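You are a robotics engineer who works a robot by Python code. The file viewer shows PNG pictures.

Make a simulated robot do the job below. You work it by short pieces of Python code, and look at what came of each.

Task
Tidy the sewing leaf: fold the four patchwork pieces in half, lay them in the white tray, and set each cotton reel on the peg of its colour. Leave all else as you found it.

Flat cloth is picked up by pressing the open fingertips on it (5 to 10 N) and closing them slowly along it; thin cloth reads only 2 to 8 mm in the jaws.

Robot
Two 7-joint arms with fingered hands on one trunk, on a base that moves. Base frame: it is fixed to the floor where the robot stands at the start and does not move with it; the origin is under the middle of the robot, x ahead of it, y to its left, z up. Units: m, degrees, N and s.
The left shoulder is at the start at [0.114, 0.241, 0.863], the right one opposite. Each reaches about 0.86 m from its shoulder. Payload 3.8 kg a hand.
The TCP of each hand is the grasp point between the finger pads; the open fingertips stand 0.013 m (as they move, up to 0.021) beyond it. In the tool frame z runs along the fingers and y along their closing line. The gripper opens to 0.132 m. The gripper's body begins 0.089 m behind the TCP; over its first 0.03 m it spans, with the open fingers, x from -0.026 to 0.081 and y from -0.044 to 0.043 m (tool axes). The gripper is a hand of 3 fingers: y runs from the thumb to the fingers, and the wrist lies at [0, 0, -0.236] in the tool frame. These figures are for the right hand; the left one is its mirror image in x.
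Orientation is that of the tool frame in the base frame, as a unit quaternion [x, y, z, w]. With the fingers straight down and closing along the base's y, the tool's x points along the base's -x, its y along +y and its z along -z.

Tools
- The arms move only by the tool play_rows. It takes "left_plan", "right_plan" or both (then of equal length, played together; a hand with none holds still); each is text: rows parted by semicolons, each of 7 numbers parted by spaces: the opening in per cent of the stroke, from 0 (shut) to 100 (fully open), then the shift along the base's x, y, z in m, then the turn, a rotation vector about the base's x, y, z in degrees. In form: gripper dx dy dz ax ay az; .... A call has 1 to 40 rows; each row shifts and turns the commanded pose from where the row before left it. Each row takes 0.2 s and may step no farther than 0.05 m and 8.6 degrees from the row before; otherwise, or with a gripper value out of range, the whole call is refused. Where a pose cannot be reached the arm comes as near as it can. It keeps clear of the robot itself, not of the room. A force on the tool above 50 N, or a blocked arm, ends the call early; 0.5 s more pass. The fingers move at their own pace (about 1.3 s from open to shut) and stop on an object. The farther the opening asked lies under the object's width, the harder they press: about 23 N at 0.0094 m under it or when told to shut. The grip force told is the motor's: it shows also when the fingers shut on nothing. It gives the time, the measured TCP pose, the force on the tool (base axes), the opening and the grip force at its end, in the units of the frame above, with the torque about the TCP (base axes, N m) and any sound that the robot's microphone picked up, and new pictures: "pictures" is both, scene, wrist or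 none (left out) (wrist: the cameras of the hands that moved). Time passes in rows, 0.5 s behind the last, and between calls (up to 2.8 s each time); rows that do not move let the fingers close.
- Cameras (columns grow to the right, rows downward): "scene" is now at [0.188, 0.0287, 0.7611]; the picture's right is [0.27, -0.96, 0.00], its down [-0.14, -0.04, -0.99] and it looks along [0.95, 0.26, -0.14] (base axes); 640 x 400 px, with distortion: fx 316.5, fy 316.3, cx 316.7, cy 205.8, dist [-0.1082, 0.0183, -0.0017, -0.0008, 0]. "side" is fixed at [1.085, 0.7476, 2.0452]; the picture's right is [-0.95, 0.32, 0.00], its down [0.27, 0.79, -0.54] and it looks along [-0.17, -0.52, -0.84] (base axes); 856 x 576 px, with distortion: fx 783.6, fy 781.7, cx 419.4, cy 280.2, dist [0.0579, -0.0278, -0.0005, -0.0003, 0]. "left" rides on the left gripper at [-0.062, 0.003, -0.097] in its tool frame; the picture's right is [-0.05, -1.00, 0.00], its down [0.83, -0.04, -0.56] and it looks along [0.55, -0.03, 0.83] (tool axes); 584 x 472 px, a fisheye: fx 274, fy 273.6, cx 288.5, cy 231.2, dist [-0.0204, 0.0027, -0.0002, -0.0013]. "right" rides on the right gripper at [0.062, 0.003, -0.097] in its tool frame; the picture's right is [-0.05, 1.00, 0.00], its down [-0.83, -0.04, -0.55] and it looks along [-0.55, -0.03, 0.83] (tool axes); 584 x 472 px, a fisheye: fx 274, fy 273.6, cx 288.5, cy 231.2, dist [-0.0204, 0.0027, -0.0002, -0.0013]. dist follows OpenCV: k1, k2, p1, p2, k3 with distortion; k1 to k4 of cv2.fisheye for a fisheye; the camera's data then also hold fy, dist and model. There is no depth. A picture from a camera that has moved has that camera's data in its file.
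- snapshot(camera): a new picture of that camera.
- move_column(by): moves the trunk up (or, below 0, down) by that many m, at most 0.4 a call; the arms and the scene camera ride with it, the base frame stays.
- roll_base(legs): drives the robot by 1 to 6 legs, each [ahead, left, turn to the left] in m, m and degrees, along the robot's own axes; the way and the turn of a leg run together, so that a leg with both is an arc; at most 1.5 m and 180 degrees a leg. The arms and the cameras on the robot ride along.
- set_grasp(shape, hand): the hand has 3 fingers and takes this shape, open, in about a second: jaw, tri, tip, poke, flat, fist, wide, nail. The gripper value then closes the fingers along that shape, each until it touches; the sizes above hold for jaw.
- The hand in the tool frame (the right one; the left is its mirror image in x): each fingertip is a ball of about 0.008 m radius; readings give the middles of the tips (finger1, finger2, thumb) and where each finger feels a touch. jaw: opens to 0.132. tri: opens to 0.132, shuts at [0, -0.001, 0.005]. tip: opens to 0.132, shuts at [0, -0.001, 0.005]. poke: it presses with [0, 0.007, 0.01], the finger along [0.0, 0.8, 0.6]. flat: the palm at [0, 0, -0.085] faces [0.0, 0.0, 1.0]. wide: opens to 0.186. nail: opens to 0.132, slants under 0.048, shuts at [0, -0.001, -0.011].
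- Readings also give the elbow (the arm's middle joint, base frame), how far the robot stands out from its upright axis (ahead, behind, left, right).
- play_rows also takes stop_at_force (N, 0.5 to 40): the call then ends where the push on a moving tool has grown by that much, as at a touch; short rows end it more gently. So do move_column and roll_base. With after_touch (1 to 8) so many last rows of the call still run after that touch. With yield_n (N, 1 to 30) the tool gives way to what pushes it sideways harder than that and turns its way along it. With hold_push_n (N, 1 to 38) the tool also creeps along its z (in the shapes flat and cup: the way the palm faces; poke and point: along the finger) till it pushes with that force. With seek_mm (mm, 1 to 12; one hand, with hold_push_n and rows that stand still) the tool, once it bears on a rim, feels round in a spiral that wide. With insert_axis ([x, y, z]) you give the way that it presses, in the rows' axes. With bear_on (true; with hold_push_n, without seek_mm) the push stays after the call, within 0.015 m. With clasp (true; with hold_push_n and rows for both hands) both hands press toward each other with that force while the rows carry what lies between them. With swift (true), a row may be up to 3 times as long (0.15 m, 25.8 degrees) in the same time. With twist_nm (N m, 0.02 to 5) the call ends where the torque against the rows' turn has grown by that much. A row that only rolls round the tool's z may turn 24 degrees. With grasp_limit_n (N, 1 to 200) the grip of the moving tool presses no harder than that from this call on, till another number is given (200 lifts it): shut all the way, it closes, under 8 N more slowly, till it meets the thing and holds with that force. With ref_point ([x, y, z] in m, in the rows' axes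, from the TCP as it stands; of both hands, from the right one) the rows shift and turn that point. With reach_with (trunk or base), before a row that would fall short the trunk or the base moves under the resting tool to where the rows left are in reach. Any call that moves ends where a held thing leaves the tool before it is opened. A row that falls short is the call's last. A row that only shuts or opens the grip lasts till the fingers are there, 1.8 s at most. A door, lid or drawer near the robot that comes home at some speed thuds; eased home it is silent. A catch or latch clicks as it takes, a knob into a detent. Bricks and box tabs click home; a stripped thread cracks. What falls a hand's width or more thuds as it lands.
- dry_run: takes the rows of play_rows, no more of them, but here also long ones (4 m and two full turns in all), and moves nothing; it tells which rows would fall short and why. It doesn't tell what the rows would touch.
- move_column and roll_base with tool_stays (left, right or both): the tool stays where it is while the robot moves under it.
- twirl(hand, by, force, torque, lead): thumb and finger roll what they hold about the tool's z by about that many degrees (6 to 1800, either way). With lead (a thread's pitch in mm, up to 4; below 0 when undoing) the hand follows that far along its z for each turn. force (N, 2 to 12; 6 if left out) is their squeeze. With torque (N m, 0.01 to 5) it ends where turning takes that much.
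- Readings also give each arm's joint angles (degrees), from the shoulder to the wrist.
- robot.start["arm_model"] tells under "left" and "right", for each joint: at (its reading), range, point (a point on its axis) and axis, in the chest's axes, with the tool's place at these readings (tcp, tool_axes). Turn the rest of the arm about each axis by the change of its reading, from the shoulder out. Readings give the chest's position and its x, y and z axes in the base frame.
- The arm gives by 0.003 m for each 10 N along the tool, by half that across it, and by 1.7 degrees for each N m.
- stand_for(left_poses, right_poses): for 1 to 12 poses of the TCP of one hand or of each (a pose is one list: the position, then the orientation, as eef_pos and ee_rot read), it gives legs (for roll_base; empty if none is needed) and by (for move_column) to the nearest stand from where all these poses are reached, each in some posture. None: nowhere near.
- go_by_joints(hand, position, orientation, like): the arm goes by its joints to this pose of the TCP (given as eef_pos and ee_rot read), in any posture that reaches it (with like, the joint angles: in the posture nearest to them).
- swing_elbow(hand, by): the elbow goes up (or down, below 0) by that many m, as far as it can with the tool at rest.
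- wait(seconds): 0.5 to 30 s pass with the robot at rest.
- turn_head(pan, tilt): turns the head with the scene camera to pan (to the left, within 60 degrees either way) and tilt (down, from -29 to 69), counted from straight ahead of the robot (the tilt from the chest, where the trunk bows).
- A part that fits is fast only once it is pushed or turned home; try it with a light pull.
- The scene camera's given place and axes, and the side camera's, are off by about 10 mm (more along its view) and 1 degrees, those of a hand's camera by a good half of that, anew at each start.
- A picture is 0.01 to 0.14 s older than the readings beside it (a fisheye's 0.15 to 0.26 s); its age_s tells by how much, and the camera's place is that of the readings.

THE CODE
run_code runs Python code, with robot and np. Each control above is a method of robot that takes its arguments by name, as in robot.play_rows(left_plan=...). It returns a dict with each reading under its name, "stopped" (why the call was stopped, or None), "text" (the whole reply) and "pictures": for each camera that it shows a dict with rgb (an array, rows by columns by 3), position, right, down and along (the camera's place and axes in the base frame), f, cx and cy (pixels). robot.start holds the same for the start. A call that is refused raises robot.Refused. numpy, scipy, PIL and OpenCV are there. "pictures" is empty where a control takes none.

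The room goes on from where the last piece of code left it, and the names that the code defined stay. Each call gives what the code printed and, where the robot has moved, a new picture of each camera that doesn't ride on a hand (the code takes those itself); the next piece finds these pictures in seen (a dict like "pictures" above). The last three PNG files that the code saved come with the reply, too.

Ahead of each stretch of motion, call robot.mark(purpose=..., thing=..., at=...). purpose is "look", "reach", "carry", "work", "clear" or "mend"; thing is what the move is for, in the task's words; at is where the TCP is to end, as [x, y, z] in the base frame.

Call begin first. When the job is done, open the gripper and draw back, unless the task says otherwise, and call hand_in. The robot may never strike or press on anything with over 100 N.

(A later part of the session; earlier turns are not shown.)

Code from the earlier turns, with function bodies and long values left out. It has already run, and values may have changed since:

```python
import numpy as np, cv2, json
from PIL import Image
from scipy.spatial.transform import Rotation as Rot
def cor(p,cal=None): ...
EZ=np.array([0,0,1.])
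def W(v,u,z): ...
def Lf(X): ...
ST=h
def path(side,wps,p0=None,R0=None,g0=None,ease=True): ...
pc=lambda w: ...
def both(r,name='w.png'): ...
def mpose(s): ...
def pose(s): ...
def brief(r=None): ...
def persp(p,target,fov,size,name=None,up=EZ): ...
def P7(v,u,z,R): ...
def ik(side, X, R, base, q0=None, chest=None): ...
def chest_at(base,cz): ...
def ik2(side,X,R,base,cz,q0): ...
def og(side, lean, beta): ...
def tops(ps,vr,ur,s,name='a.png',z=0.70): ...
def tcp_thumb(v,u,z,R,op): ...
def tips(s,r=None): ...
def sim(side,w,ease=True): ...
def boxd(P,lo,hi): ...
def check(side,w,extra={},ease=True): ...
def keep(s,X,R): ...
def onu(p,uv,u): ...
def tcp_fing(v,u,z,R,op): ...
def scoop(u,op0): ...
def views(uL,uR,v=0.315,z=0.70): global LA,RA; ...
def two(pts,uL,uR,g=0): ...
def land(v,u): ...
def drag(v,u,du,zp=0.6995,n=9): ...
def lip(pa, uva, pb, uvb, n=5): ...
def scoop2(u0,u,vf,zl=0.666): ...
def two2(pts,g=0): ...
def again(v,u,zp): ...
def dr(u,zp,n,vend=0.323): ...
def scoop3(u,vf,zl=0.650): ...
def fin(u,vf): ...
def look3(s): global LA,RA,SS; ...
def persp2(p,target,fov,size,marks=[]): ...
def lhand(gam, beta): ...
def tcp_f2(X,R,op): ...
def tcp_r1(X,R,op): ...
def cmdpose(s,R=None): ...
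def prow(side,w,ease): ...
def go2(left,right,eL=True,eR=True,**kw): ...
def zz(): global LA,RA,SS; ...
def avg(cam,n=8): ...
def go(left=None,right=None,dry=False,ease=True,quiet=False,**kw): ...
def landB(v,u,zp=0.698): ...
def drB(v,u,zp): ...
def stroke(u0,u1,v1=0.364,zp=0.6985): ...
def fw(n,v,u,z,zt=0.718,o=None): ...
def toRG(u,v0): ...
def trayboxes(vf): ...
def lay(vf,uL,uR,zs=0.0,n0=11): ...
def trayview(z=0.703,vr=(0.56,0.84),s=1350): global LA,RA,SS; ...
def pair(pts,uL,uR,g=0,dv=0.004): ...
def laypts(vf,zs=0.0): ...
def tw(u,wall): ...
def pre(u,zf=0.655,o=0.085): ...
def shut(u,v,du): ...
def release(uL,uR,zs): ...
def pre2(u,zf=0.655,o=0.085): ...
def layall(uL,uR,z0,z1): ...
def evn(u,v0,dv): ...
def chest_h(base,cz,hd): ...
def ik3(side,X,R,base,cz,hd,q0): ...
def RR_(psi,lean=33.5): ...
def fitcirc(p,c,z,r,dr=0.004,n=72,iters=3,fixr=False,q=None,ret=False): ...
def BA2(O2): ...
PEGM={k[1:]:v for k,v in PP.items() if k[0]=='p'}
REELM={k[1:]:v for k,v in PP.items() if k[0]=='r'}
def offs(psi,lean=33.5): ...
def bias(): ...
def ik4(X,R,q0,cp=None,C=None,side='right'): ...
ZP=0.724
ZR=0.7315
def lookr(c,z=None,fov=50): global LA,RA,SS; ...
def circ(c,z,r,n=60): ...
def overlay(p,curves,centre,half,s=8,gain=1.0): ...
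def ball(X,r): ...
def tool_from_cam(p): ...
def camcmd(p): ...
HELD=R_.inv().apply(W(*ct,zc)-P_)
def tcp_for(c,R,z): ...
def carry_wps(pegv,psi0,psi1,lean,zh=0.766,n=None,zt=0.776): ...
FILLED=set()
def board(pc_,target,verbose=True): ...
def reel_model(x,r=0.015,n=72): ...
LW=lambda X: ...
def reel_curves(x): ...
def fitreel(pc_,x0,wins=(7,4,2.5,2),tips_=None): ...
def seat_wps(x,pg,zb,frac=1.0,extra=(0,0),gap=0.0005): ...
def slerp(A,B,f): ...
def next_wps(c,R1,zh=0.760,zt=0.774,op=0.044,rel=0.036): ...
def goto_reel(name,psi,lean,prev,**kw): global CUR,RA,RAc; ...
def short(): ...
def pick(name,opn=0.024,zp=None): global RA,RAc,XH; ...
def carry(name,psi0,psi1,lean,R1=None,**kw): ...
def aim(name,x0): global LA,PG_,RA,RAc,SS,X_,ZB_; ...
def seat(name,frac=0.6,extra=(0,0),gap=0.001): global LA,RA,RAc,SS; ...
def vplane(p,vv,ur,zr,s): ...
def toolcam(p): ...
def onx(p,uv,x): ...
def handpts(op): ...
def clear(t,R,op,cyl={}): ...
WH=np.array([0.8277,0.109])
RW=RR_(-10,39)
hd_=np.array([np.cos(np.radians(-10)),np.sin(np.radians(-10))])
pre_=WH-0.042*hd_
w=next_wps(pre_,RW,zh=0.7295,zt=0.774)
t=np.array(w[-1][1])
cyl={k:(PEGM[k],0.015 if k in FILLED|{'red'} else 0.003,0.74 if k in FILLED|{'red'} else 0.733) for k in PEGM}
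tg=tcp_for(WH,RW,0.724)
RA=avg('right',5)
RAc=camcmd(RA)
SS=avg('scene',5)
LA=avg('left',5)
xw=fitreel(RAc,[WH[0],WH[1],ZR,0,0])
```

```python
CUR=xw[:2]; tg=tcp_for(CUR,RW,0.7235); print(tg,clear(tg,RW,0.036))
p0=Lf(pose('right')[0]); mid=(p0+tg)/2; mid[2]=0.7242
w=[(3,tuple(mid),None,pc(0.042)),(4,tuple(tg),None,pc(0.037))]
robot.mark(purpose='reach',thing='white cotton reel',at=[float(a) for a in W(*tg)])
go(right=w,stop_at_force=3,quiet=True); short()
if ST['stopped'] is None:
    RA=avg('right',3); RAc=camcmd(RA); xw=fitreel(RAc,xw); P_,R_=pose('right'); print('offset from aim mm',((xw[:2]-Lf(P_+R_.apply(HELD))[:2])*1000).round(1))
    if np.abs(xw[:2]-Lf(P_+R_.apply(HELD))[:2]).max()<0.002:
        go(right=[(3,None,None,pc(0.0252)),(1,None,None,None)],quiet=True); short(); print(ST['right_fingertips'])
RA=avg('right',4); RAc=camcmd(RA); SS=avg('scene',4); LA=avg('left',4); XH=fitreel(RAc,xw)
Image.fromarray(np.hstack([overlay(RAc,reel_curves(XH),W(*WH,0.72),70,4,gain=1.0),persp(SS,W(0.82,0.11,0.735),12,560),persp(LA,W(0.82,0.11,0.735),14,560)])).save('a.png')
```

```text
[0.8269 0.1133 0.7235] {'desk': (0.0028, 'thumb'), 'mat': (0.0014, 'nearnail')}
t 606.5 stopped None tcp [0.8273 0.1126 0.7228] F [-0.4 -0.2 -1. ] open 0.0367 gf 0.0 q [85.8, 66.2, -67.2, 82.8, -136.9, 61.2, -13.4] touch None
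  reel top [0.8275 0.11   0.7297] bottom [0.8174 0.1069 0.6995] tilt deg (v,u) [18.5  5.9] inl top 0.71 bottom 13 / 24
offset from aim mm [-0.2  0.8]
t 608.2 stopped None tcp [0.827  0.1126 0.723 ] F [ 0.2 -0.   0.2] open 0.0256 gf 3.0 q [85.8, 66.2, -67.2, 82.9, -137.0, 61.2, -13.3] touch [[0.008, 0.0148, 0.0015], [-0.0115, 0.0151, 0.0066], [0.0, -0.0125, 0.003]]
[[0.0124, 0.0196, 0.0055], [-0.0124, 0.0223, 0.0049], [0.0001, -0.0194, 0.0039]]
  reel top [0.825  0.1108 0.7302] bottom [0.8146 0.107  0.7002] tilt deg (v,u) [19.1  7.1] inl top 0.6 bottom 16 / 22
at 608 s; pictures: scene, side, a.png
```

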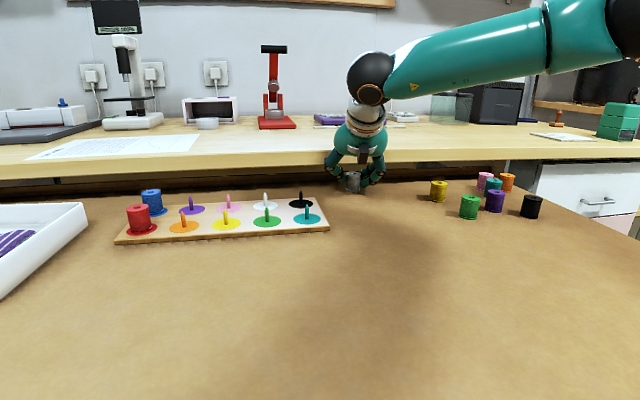

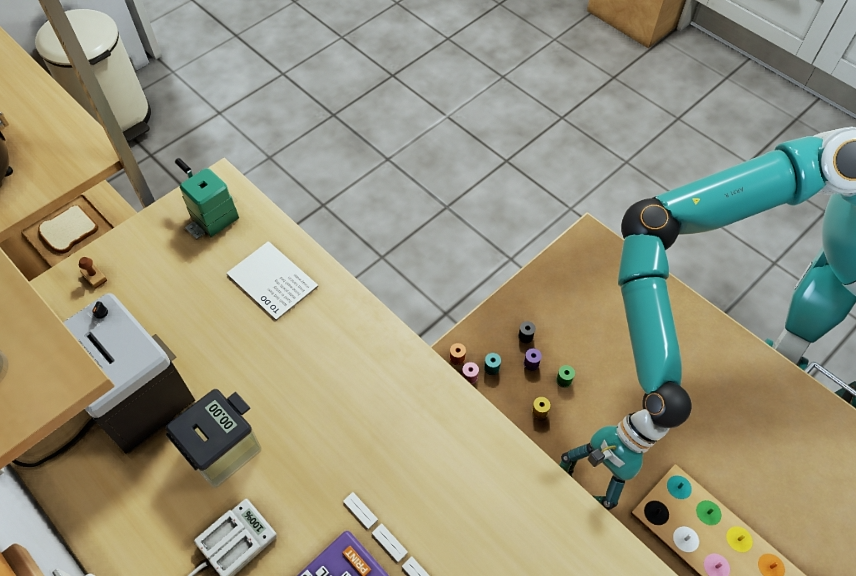

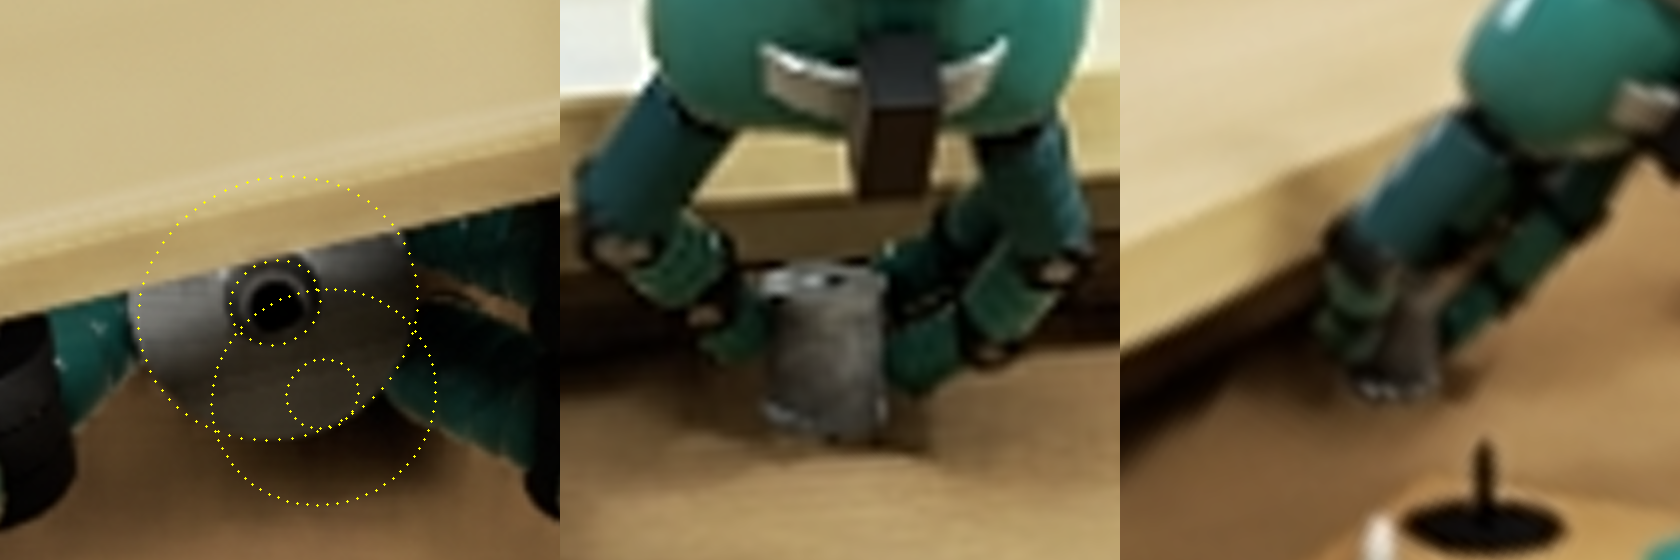

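```python
p0=Lf(pose('right')[0])
w=[(2,(p0[0]-0.008,p0[1]+0.001,p0[2]+0.002),None,None),(4,(p0[0]-0.05,p0[1]+0.006,p0[2]+0.006),None,None)]
robot.mark(purpose='carry',thing='white cotton reel',at=[float(a) for a in W(*PEGM['white'],0.733)])
go(right=w,quiet=True); short(); print(ST['right_fingertips'])
RA=avg('right',4); RAc=camcmd(RA); SS=avg('scene',4); LA=avg('left',4)
c0=np.array([0.825-0.05,0.1108+0.006,0.737]); XH=fitreel(RAc,[*c0,0,0],wins=(9,6,4,2.5,2))
Image.fromarray(np.hstack([overlay(RAc,reel_curves(XH),W(*c0),56,5,gain=1.3),persp(SS,W(*c0),12,560),persp(LA,W(*c0),14,560)])).save('a.png')
```

```text
t 609.8 stopped None tcp [0.7765 0.1183 0.7289] F [ 0.7  0.5 -0.5] open 0.0236 gf 1.2 q [83.2, 70.8, -66.5, 97.0, -140.2, 67.2, -5.4] touch [[0.0067, 0.0131, 0.0035], [-0.0094, 0.0146, 0.0065], [-0.0001, -0.0132, 0.0042]]
[[0.0112, 0.0191, 0.0041], [-0.0124, 0.0223, 0.0049], [0.0003, -0.0209, 0.0032]]
  reel top [0.7739 0.117  0.7382] bottom [0.7807 0.1145 0.707 ] tilt deg (v,u) [-12.4   4.7] inl top 1.0 bottom 5 / 6
at 610 s; pictures: scene, side, a.png
```

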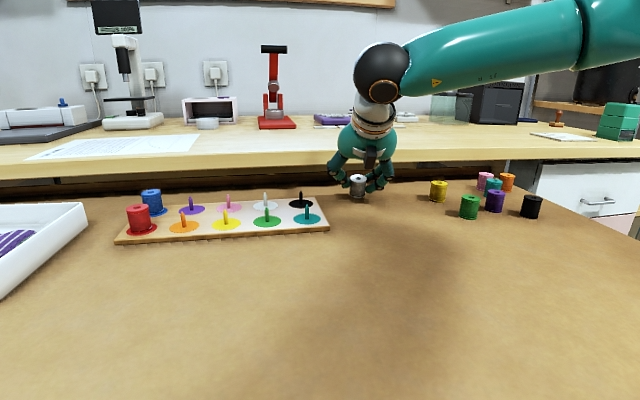

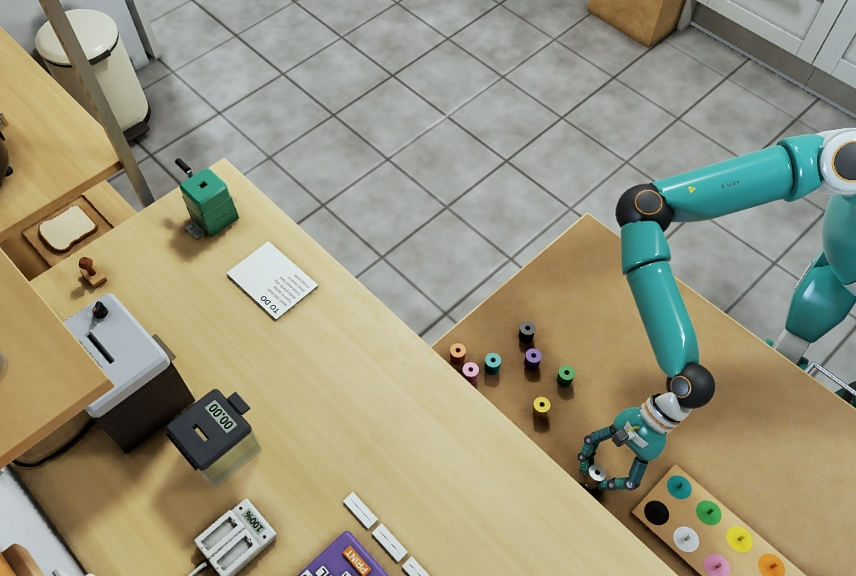

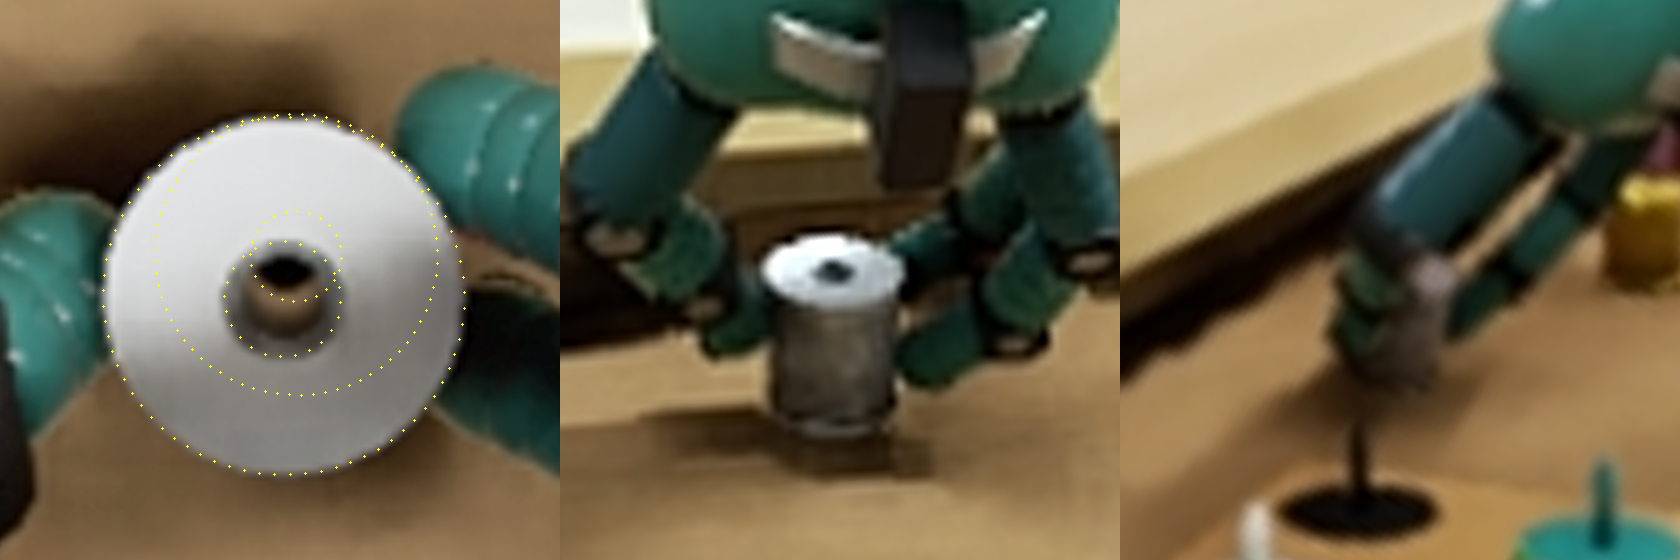

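```python
xw=XH.copy(); xw[3:]=np.tan(np.radians([-10.5,1.8]))
P,R=pose('right'); ct,cb,a,D=reel_model(xw); ax=np.cross(W(*a),EZ); dR=Rot.from_rotvec(ax/np.linalg.norm(ax)*np.arcsin(np.linalg.norm(ax)))
cn=np.array([cb[0]-0.006,cb[1]+0.001]); t1=Lf(W(*cn,0.6997)+dR.apply(P-W(*cb))); R1=dR*R
R2=RR_(3,8); t2=tcp_for(cn,R2,0.724); print(t1,clear(t1,R1,0.025),t2,clear(t2,R2,0.04))
w=[(3,tuple(t1+[0,0,0.002]),R1,None),(2,tuple(t1),None,None),(2,None,None,pc(0.040)),(5,tuple(t2),R2,pc(0.040))]
robot.mark(purpose='reach',thing='white cotton reel (grip anew, upright, now that it is out from under the desk)',at=[float(a) for a in W(*t2)])
go(right=w,quiet=True); short()
RA=avg('right',4); RAc=camcmd(RA); SS=avg('scene',4); xw=fitreel(RAc,[*cn,ZR,0,0],wins=(9,6,4,2.5,2)); CUR=xw[:2]
print('offset from aim mm',((xw[:2]-cn)*1000).round(1))
Image.fromarray(np.hstack([overlay(RAc,reel_curves(xw),W(*cn,0.72),93,3,gain=1.3)[:558],persp(SS,W(*cn,0.725),12,558)])).save('a.png')
```

```text
[0.7751 0.1196 0.7227] {'mat': (0.002, 'nearnail')} [0.774  0.1209 0.724 ] {'mat': (0.0078, 'nearnail')}
t 613.2 stopped None tcp [0.7735 0.1217 0.7241] F [-0.1 -0.6  0.7] open 0.0394 gf 0.0 q [92.6, 63.5, -65.5, 67.2, -98.8, 75.2, -52.8] touch None
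  reel top [0.7761 0.1145 0.7328] bottom [0.7756 0.1143 0.7008] tilt deg (v,u) [0.9 0.2] inl top 1.0 bottom 23 / 27
offset from aim mm [ 2.5 -2.6]
at 613 s; pictures: scene, side, a.png
```

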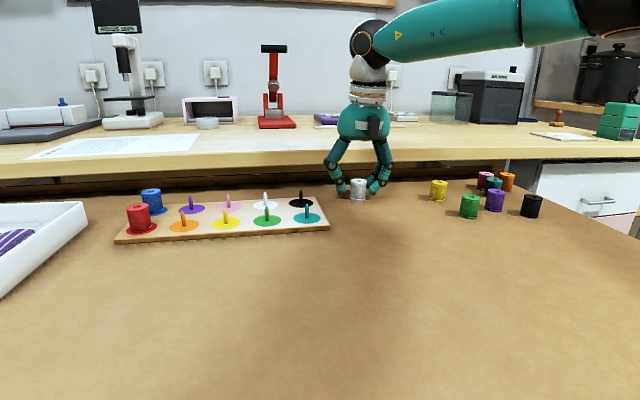

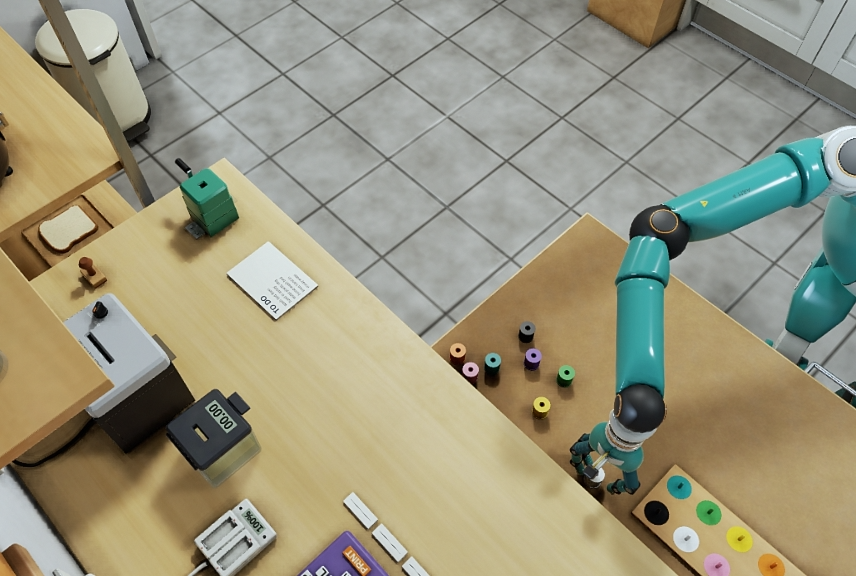

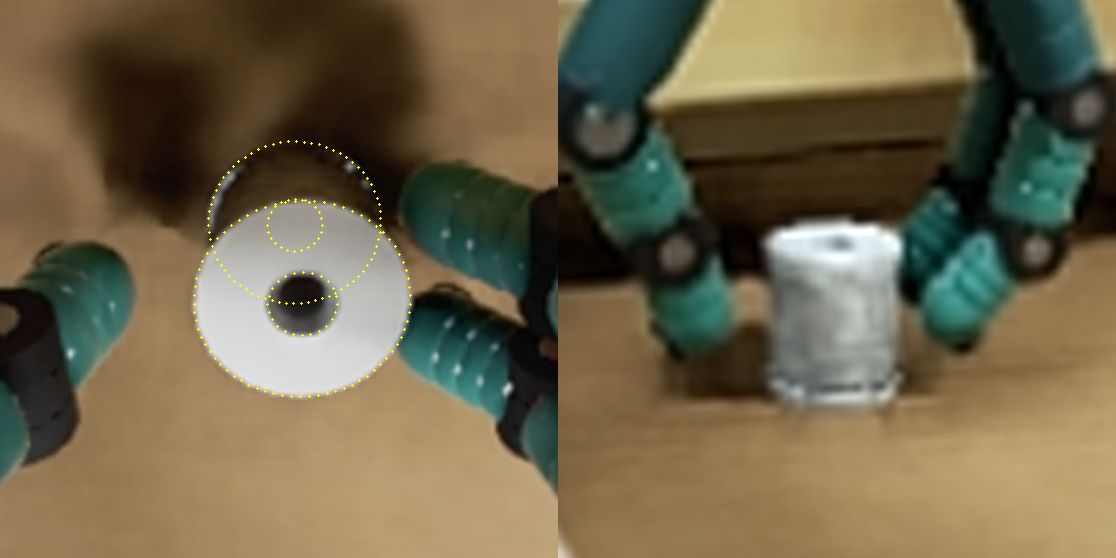

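```python
def pick(name,opn=0.0235,zp=None,n=5):
    global RA,RAc,XH
    P,R=pose('right'); t=tcp_for(CUR,R,zp or ZP)
    w=[(n,tuple(t),None,pc(0.036)),(3,None,None,pc(opn)),(1,None,None,None)]
    robot.mark(purpose='reach',thing=name+' cotton reel',at=[float(a) for a in W(*t)])
    go(right=w,quiet=True); short()
    RA=avg('right',3); RAc=camcmd(RA); XH=fitreel(RAc,[CUR[0],CUR[1],ZR+0.001,0,0])
    tc=ST.get('right_touch'); ok=0.020<ST['right_opening']<0.029 and tc is not None and sum(a is not None and len(a)==3 for a in tc)==3 and np.abs(XH[:2]-CUR).max()<0.004
    print('moved mm',((XH[:2]-CUR)*1000).round(1),'ok',ok)
    if not ok: Image.fromarray(overlay(RAc,reel_curves(XH),W(*XH[:3]),85,6,gain=1.6)).save('a.png')
    return ok
if pick('white',n=2): carry('white',3,15,8)
```

```text
t 615.6 stopped None tcp [0.7759 0.1182 0.7242] F [ 0.2 -0.2 -0.1] open 0.024 gf 3.1 q [92.7, 63.4, -65.5, 66.3, -98.8, 75.2, -53.5] touch [[0.0106, 0.0135, 0.0048], [-0.0084, 0.0145, 0.0054], [0.0006, -0.0125, 0.0037]]
  reel top [0.776  0.1141 0.7338] bottom [0.7768 0.1151 0.7018] tilt deg (v,u) [-1.5 -1.7] inl top 0.99 bottom 15 / 24
moved mm [-0.1 -0.3] ok True
DRY every row is in reach
t 618.5 stopped None tcp [0.7458 0.2892 0.7664] F [0.8 0.3 0.2] open 0.0245 gf 2.3 q [103.0, 47.7, -67.1, 66.3, -101.8, 82.2, -48.5] touch [[0.0101, 0.0136, 0.0044], [-0.0075, 0.0129, 0.0049], [0.0011, -0.0127, 0.0034]]
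  peg [0.7437 0.2865] rot 0.41 dz -0.0004 n 5 cost 0.5
  reel top [0.7441 0.2853 0.7749] bottom [0.745  0.2867 0.7429] tilt deg (v,u) [-1.7 -2.5] inl top 0.81 bottom 23 / 24
  bottom - peg mm [1.3 0.2] height over board 0.0355
at 618 s; pictures: scene, side, a.png
```

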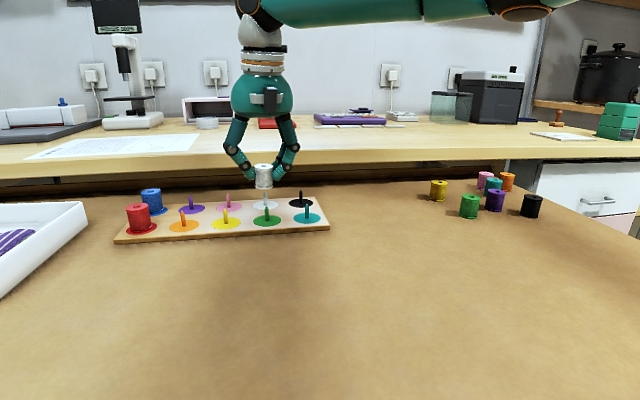

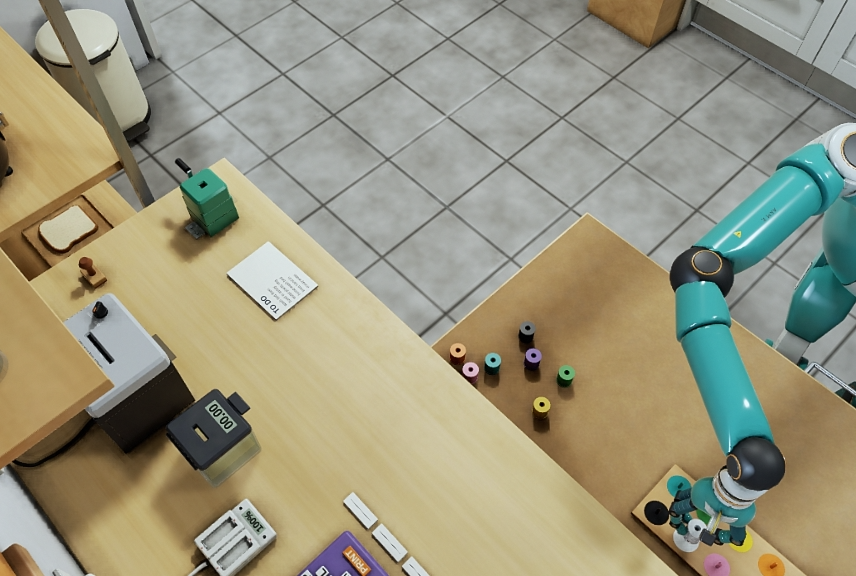

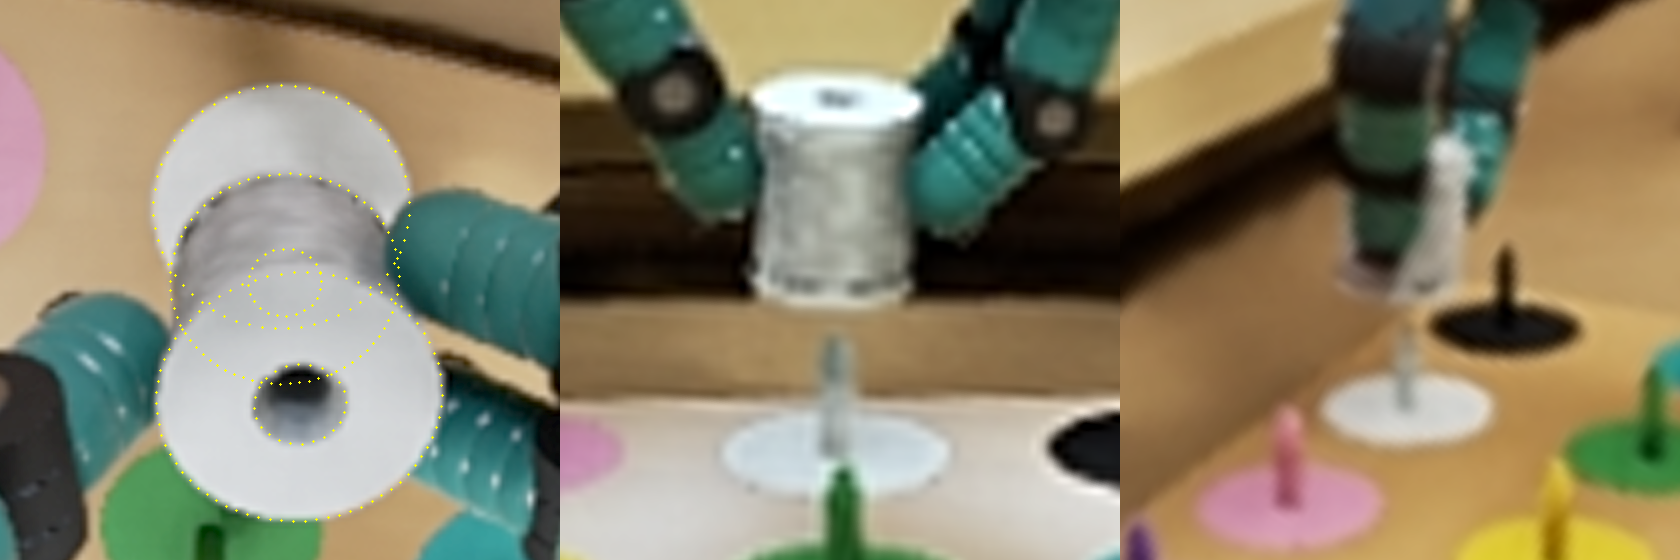

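```python
okw=seat('white'); print(okw)
def minclear(c,R,z,op,cyl):
    X,r,nm=handpts(op); o=Lf(R.apply([0,0.0012,0.004])); P=np.array([c[0]-o[0],c[1]-o[1],z])+Lf(R.apply(X)); best=((boxd(P,(0.8278,-0.9,0.754),(1.5,1.5,0.782))-r).min(),'desk')
    for k,(cc,rad,zt) in cyl.items():
        d=(np.hypot(np.maximum(np.linalg.norm(P[:,:2]-cc,axis=1)-rad,0),np.maximum(P[:,2]-zt,0))-r).min()
        if d<best[0]: best=(d,k)
    return '%4.0f %-3s'%(best[0]*1000,best[1][:3])
order=['black','purple','teal','orange','pink','yellow','green']; done={'blue','red','white'}
psis=(-45,-30,-15,0,15,25,35,45)
print(' '*14,' '.join('%8d'%p for p in psis))
for k in order:
    lean=15 if k in('orange','pink') else 8
    cyl={j:(REELM[j],0.0152,0.7325) for j in REELM if j not in done and j!=k}
    print('pick  %-8s'%k,' '.join(minclear(REELM[k],RR_(p,lean),0.7235,0.038,cyl) for p in psis))
    cyl={j:(PEGM[j],0.0152,0.741) if j in done else (PEGM[j],0.003,0.733) for j in PEGM if j!=k}
    print('place %-8s'%k,' '.join(minclear(PEGM[k],RR_(p,lean),0.7315,0.036,cyl) for p in psis)); done.add(k)
```

```text
t 621.4 stopped None tcp [0.744  0.2913 0.7315] F [0.1 0.5 3.5] open 0.0244 gf 3.0 q [101.3, 44.9, -68.5, 62.4, -102.8, 80.5, -50.1] touch [[0.0089, 0.0139, 0.005], [-0.0079, 0.0127, 0.0046], [0.0023, -0.0132, 0.0034]]
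  reel top [0.7435 0.2861 0.7411] bottom [0.7436 0.2852 0.7091] tilt deg (v,u) [-0.3  1.7] inl top 0.99 bottom 19 / 22
  seated: bottom - peg mm [-0.1 -1.3] height over board 0.0017
True
                    -45      -30      -15        0       15       25       35       45
pick  black      -2 pur   -0 pur    6 pur   15 pur   24 pur   29 pur   34 pur   35 pur
place black      15 whi    7 whi    0 whi   -1 whi    3 whi    8 whi   14 whi   20 whi
pick  purple     32 yel   22 gre   13 gre    7 gre    5 gre    7 gre   11 gre   12 tea
place purple     16 blu    7 blu    1 blu   -1 blu    3 blu    8 blu   12 pin   17 pin
pick  teal       19 pin   23 ora   14 ora    6 ora    3 ora   -1 pin   -7 pin   -8 pin
place teal       23 bla   21 gre   15 gre   14 gre   18 gre   22 gre   18 bla   12 bla
pick  orange     -4 pin   -9 pin   -9 pin   -7 pin    0 pin    5 pin    9 des    2 des
place orange     13 red    5 red   -1 red   -1 red    4 red    7 yel   10 yel   14 pur
pick  pink       -3 des   10 des   24 des   24 des   13 des    6 des   -2 des   -9 des
place pink       11 whi    3 whi   -2 whi   -1 whi   -7 whi   -8 whi   -5 whi    1 whi
pick  yellow     18 gre   26 gre   37 gre   43 des   42 des   42 des   36 des   30 des
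place yellow     15 ora    7 ora    1 ora   -1 ora    3 ora    8 ora   12 gre   12 pin
pick  green     106 des  101 des  100 des  103 des  101 des  101 des  104 des  108 des
place green       9 tea    1 tea   -3 tea   -1 yel   -6 tea   -6 tea   -3 tea    3 tea
at 621 s; pictures: scene, side, b.png
```

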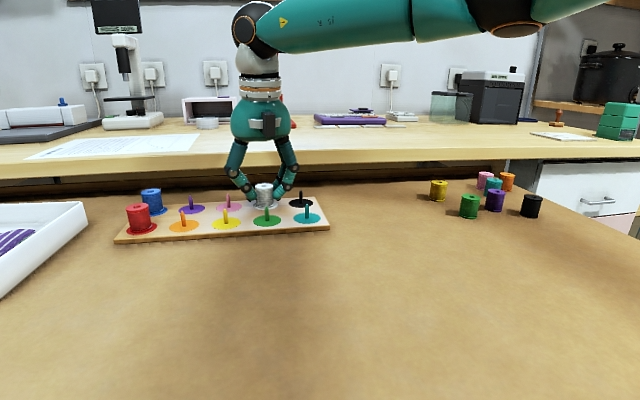

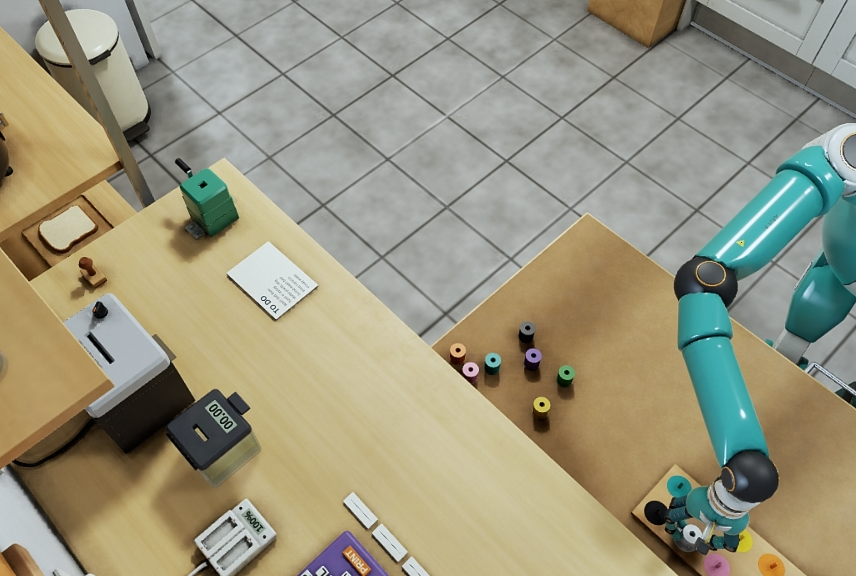

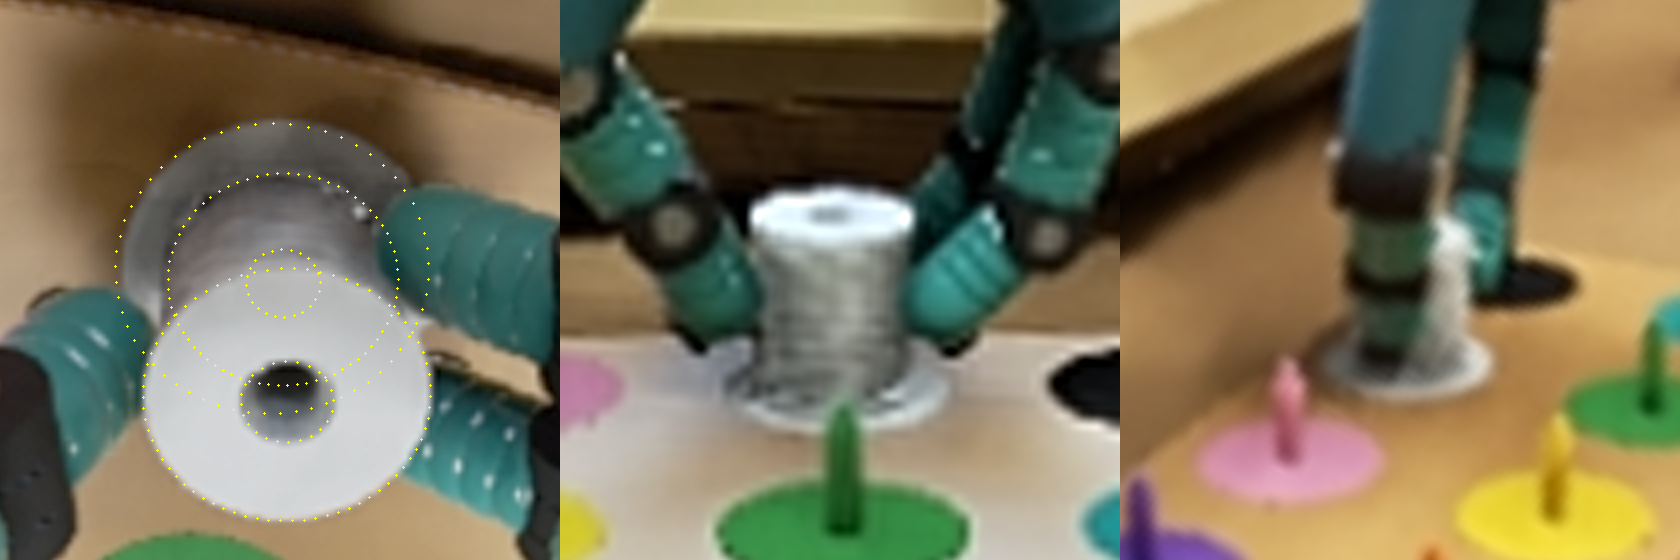

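```python
goto_reel('black',5,5,'white')
import shutil; shutil.copy('a.png','c.png')
if np.abs(CUR-REELM['black']).max()<0.004 and pick('black'): carry('black',5,30,5)
```

```text
DRY every row is in reach
t 626.9 stopped None tcp [ 0.6482 -0.1525  0.7591] F [-0.7 -0.2 -0.5] open 0.0425 gf 0.0 q [70.9, 105.7, -65.0, 86.9, -74.1, 61.9, -79.9] touch None
black at [ 0.6475 -0.1614] was [ 0.6486 -0.1561] r 0.0148 inl 0.9444444444444444
at 627 s; pictures: scene, side, a.png, c.png
```

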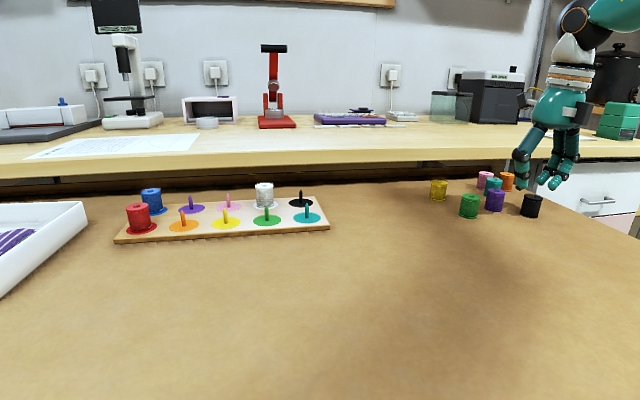

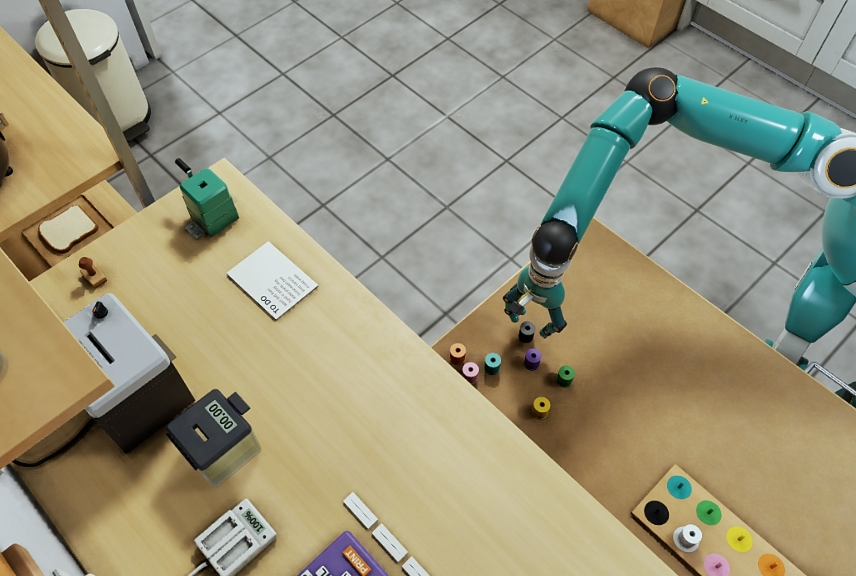

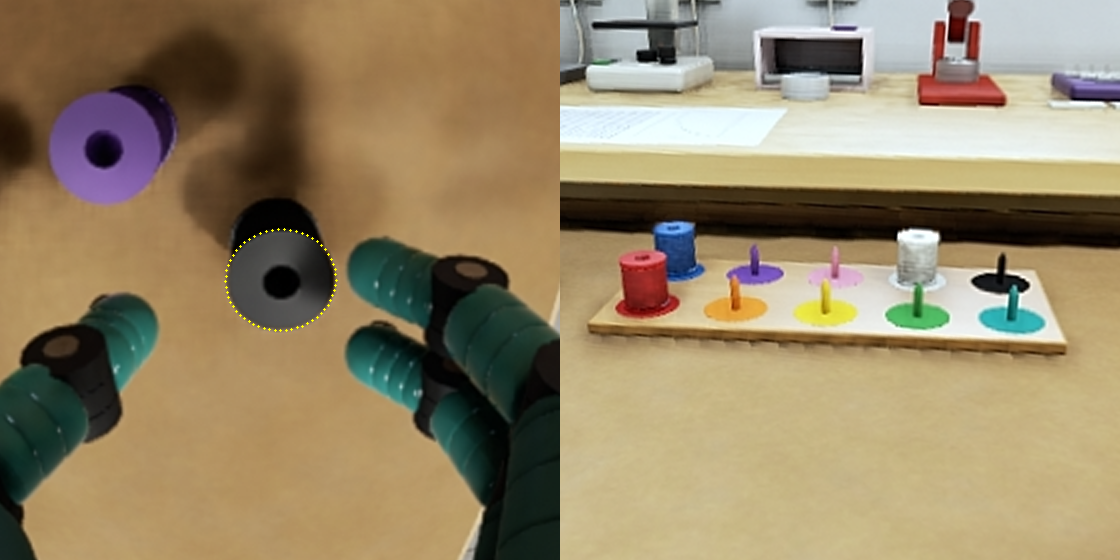

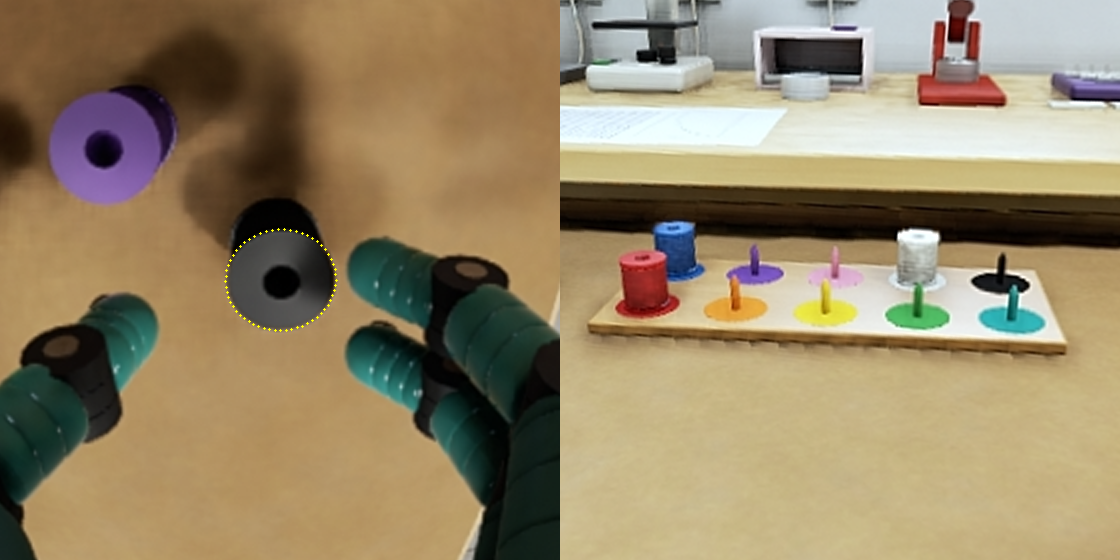

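```python
def findreel(pc_,c0,dr=0.006):
    c,r,inl=fitcirc(pc_,c0,ZR,0.015,dr=dr,iters=4); o=Lf(cor(pc_)['position']); k=1+(0.01505/r-1)*0.6
    return o[:2]+(c-o[:2])*k,r,inl
for k in ('purple','teal','pink','orange','green','yellow'):
    c,r,inl=fitcirc(RAc,REELM[k]+[-0.001,-0.004],ZR-0.001,0.015,dr=0.005); print(k,c.round(4),((c-REELM[k])*1000).round(1),round(r,4),round(inl,2))
    if inl>0.7: REELM[k]=c
CUR,r,inl=findreel(RAc,CUR); print(CUR)
if pick('black'): carry('black',5,30,5)
```

```text
purple [ 0.6831 -0.1144] [-1.1 -5.6] 0.015 0.99
teal [ 0.7448 -0.1607] [-1.  -5.6] 0.015 0.9
pink [ 0.7868 -0.178 ] [-2.9 -7.6] 0.0145 0.36
orange [ 0.7764 -0.2219] [-2.1 -7.4] 0.0138 0.54
green [ 0.6653 -0.0484] [-0.2 -4.4] 0.015 1.0
yellow [ 0.7465 -0.0377] [-0.6 -5. ] 0.0149 1.0
[ 0.6469 -0.1615]
t 630.1 stopped None tcp [ 0.6481 -0.1576  0.7236] F [ 0.2 -0.1  0.1] open 0.0239 gf 2.7 q [68.0, 102.9, -66.3, 84.7, -74.7, 57.6, -80.9] touch [[0.0101, 0.0146, 0.0049], [-0.0081, 0.0128, 0.0049], [0.0024, -0.0128, 0.0042]]
  reel top [ 0.6468 -0.1621  0.7333] bottom [ 0.6474 -0.1609  0.7013] tilt deg (v,u) [-1.2 -2.2] inl top 0.97 bottom 24 / 27
moved mm [-0.1 -0.6] ok True
DRY every row is in reach
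t 634.5 stopped None tcp [0.7436 0.2285 0.7656] F [ 0.3  0.3 -0.1] open 0.023 gf 0.8 q [99.7, 54.8, -64.7, 68.4, -97.7, 83.8, -69.3] touch [[0.0103, 0.0143, 0.0051], None, [0.0024, -0.0125, 0.0045]]
  peg [0.7458 0.2259] rot 0.3 dz 0.0001 n 6 cost 0.7
  reel top [0.7442 0.225  0.7727] bottom [0.7447 0.2262 0.7407] tilt deg (v,u) [-1.  -2.2] inl top 0.96 bottom 23 / 27
  bottom - peg mm [-1.1  0.3] height over board 0.0328
at 634 s; pictures: scene, side, a.png
```

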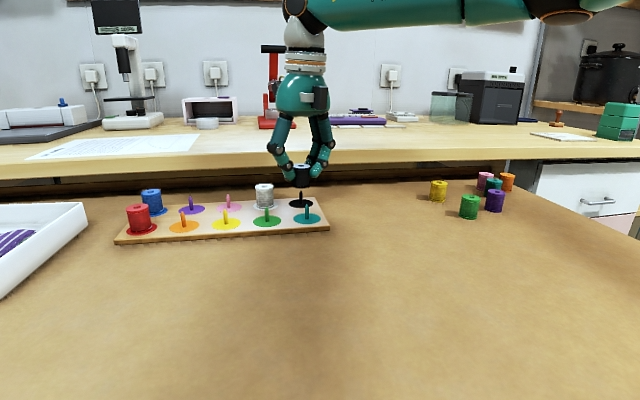

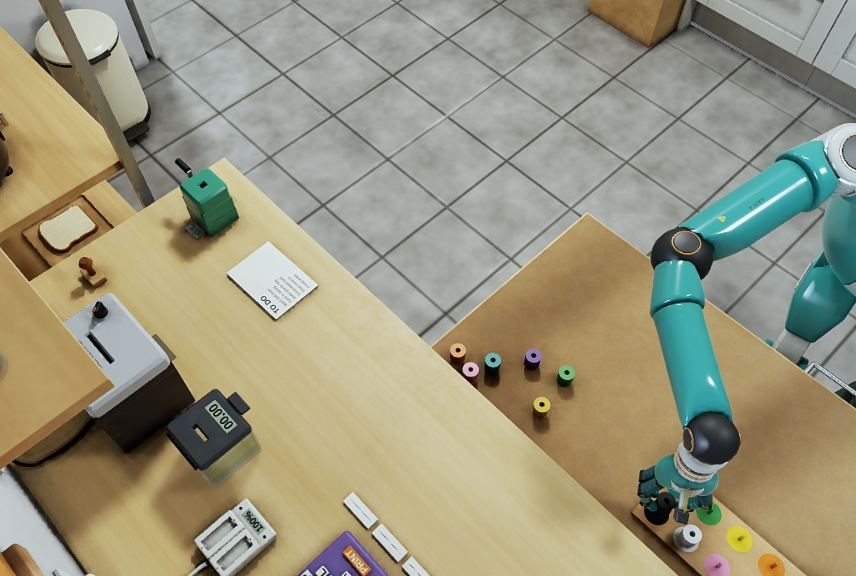

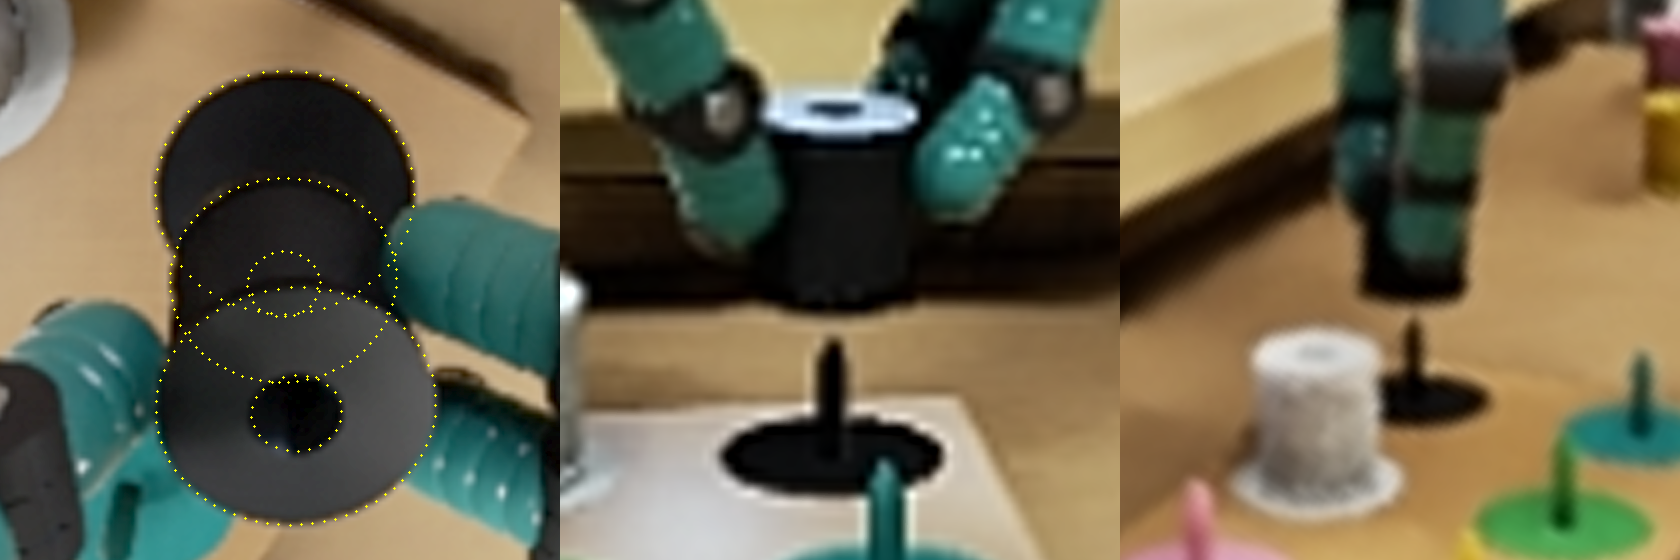

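```python
REELM['pink']=np.array([0.7886,-0.176]); REELM['orange']=np.array([0.7775,-0.2205])
def goto_reel(name,psi,lean,prev,**kw):
    global RA,RAc,CUR,SS
    R1=RR_(psi,lean) if not isinstance(psi,Rot) else psi
    w=next_wps(REELM[name],R1,**kw)
    r=robot.dry_run(right_plan=path('right',w+[(3,(*w[-1][1][:2],ZP),None,None)])[0])
    if 'every row is in reach' not in r['text']: print(r['text'][:500]); return False
    FILLED.add(prev)
    cyl={k:(PEGM[k],0.0152,0.741) if k in FILLED else (PEGM[k],0.003,0.733) for k in PEGM if k!=prev}; cyl.update({'r'+k:(REELM[k],0.0152,0.7325) for k in REELM if k not in FILLED})
    bad=[(i,k,v) for i,(p,R,op,a,b) in enumerate(sim('right',w)) for k,v in clear(Lf(p),R,max(op,0.025),cyl).items() if v[0]<0.002]
    if bad: print('tight',bad); return False
    robot.mark(purpose='reach',thing=name+' cotton reel',at=[float(a) for a in W(*w[-1][1][:2],ZP)])
    go(right=w,quiet=True); short()
    RA=avg('right',4); RAc=camcmd(RA); c,r,inl=findreel(RAc,REELM[name]); CUR=c
    print(name,'at',c.round(4),'was',np.round(REELM[name],4),'r',round(r,4),'inl',inl)
    SS=avg('scene',3)
    Image.fromarray(np.hstack([overlay(RAc,[circ(c,ZR,0.015)],W(*c,ZR),140,2),persp(SS,W(0.71,0.34,0.72),42,560)])).save('c.png')
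    return inl>0.8 and np.abs(c-REELM[name]).max()<0.006
if seat('black',gap=0.0018):
    if goto_reel('purple',-20,11,'black') and pick('purple',0.0227): carry('purple',-20,30,11)
```

```text
t 637.1 stopped None tcp [0.7451 0.2291 0.7338] F [ 1.5 -0.5 -0.2] open 0.023 gf 0.7 q [98.0, 52.5, -66.0, 65.8, -99.3, 81.7, -70.0] touch [[0.0097, 0.0136, 0.0043], None, [0.0019, -0.0126, 0.0036]]
  reel top [0.746  0.2257 0.7422] bottom [0.7458 0.2264 0.7102] tilt deg (v,u) [ 0.4 -1.1] inl top 0.96 bottom 17 / 27
  seated: bottom - peg mm [-0.   0.4] height over board 0.0024
t 641.9 stopped None tcp [ 0.6861 -0.1109  0.7596] F [-0.1 -0.2  0.7] open 0.0425 gf 0.1 q [74.1, 99.8, -62.0, 89.9, -88.4, 63.3, -41.3] touch None
purple at [ 0.6814 -0.1126] was [ 0.6831 -0.1144] r 0.0148 inl 0.9722222222222222
t 644.7 stopped None tcp [ 0.683  -0.1084  0.724 ] F [ 0.   0.2 -0. ] open 0.0248 gf 6.3 q [71.2, 97.4, -63.2, 89.2, -90.5, 59.3, -39.9] touch [[0.0062, 0.0151, 0.0044], [-0.0066, 0.0145, 0.0048], [0.0, -0.0118, 0.0028]]
  reel top [ 0.6812 -0.112   0.7324] bottom [ 0.6826 -0.1117  0.7004] tilt deg (v,u) [-2.6 -0.5] inl top 0.97 bottom 21 / 24
moved mm [-0.1  0.6] ok True
DRY every row is in reach
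t 650.0 stopped None tcp [0.7427 0.4115 0.7637] F [ 0.6 -0.3 -0.4] open 0.0225 gf 1.0 q [108.8, 30.0, -68.2, 48.2, -103.4, 78.3, -63.4] touch [[0.0075, 0.0154, 0.0051], [-0.0058, 0.0153, 0.0054], [0.0002, -0.0119, 0.0039]]
  peg [0.7451 0.4045] rot 0.06 dz -0.0005 n 3 cost 0.2
  reel top [0.7439 0.4064 0.7729] bottom [0.744  0.4067 0.7409] tilt deg (v,u) [-0.1 -0.5] inl top 0.94 bottom 23 / 23
  bottom - peg mm [-1.1  2.2] height over board 0.0337
at 650 s; pictures: scene, side, b.png, c.png, a.png
```

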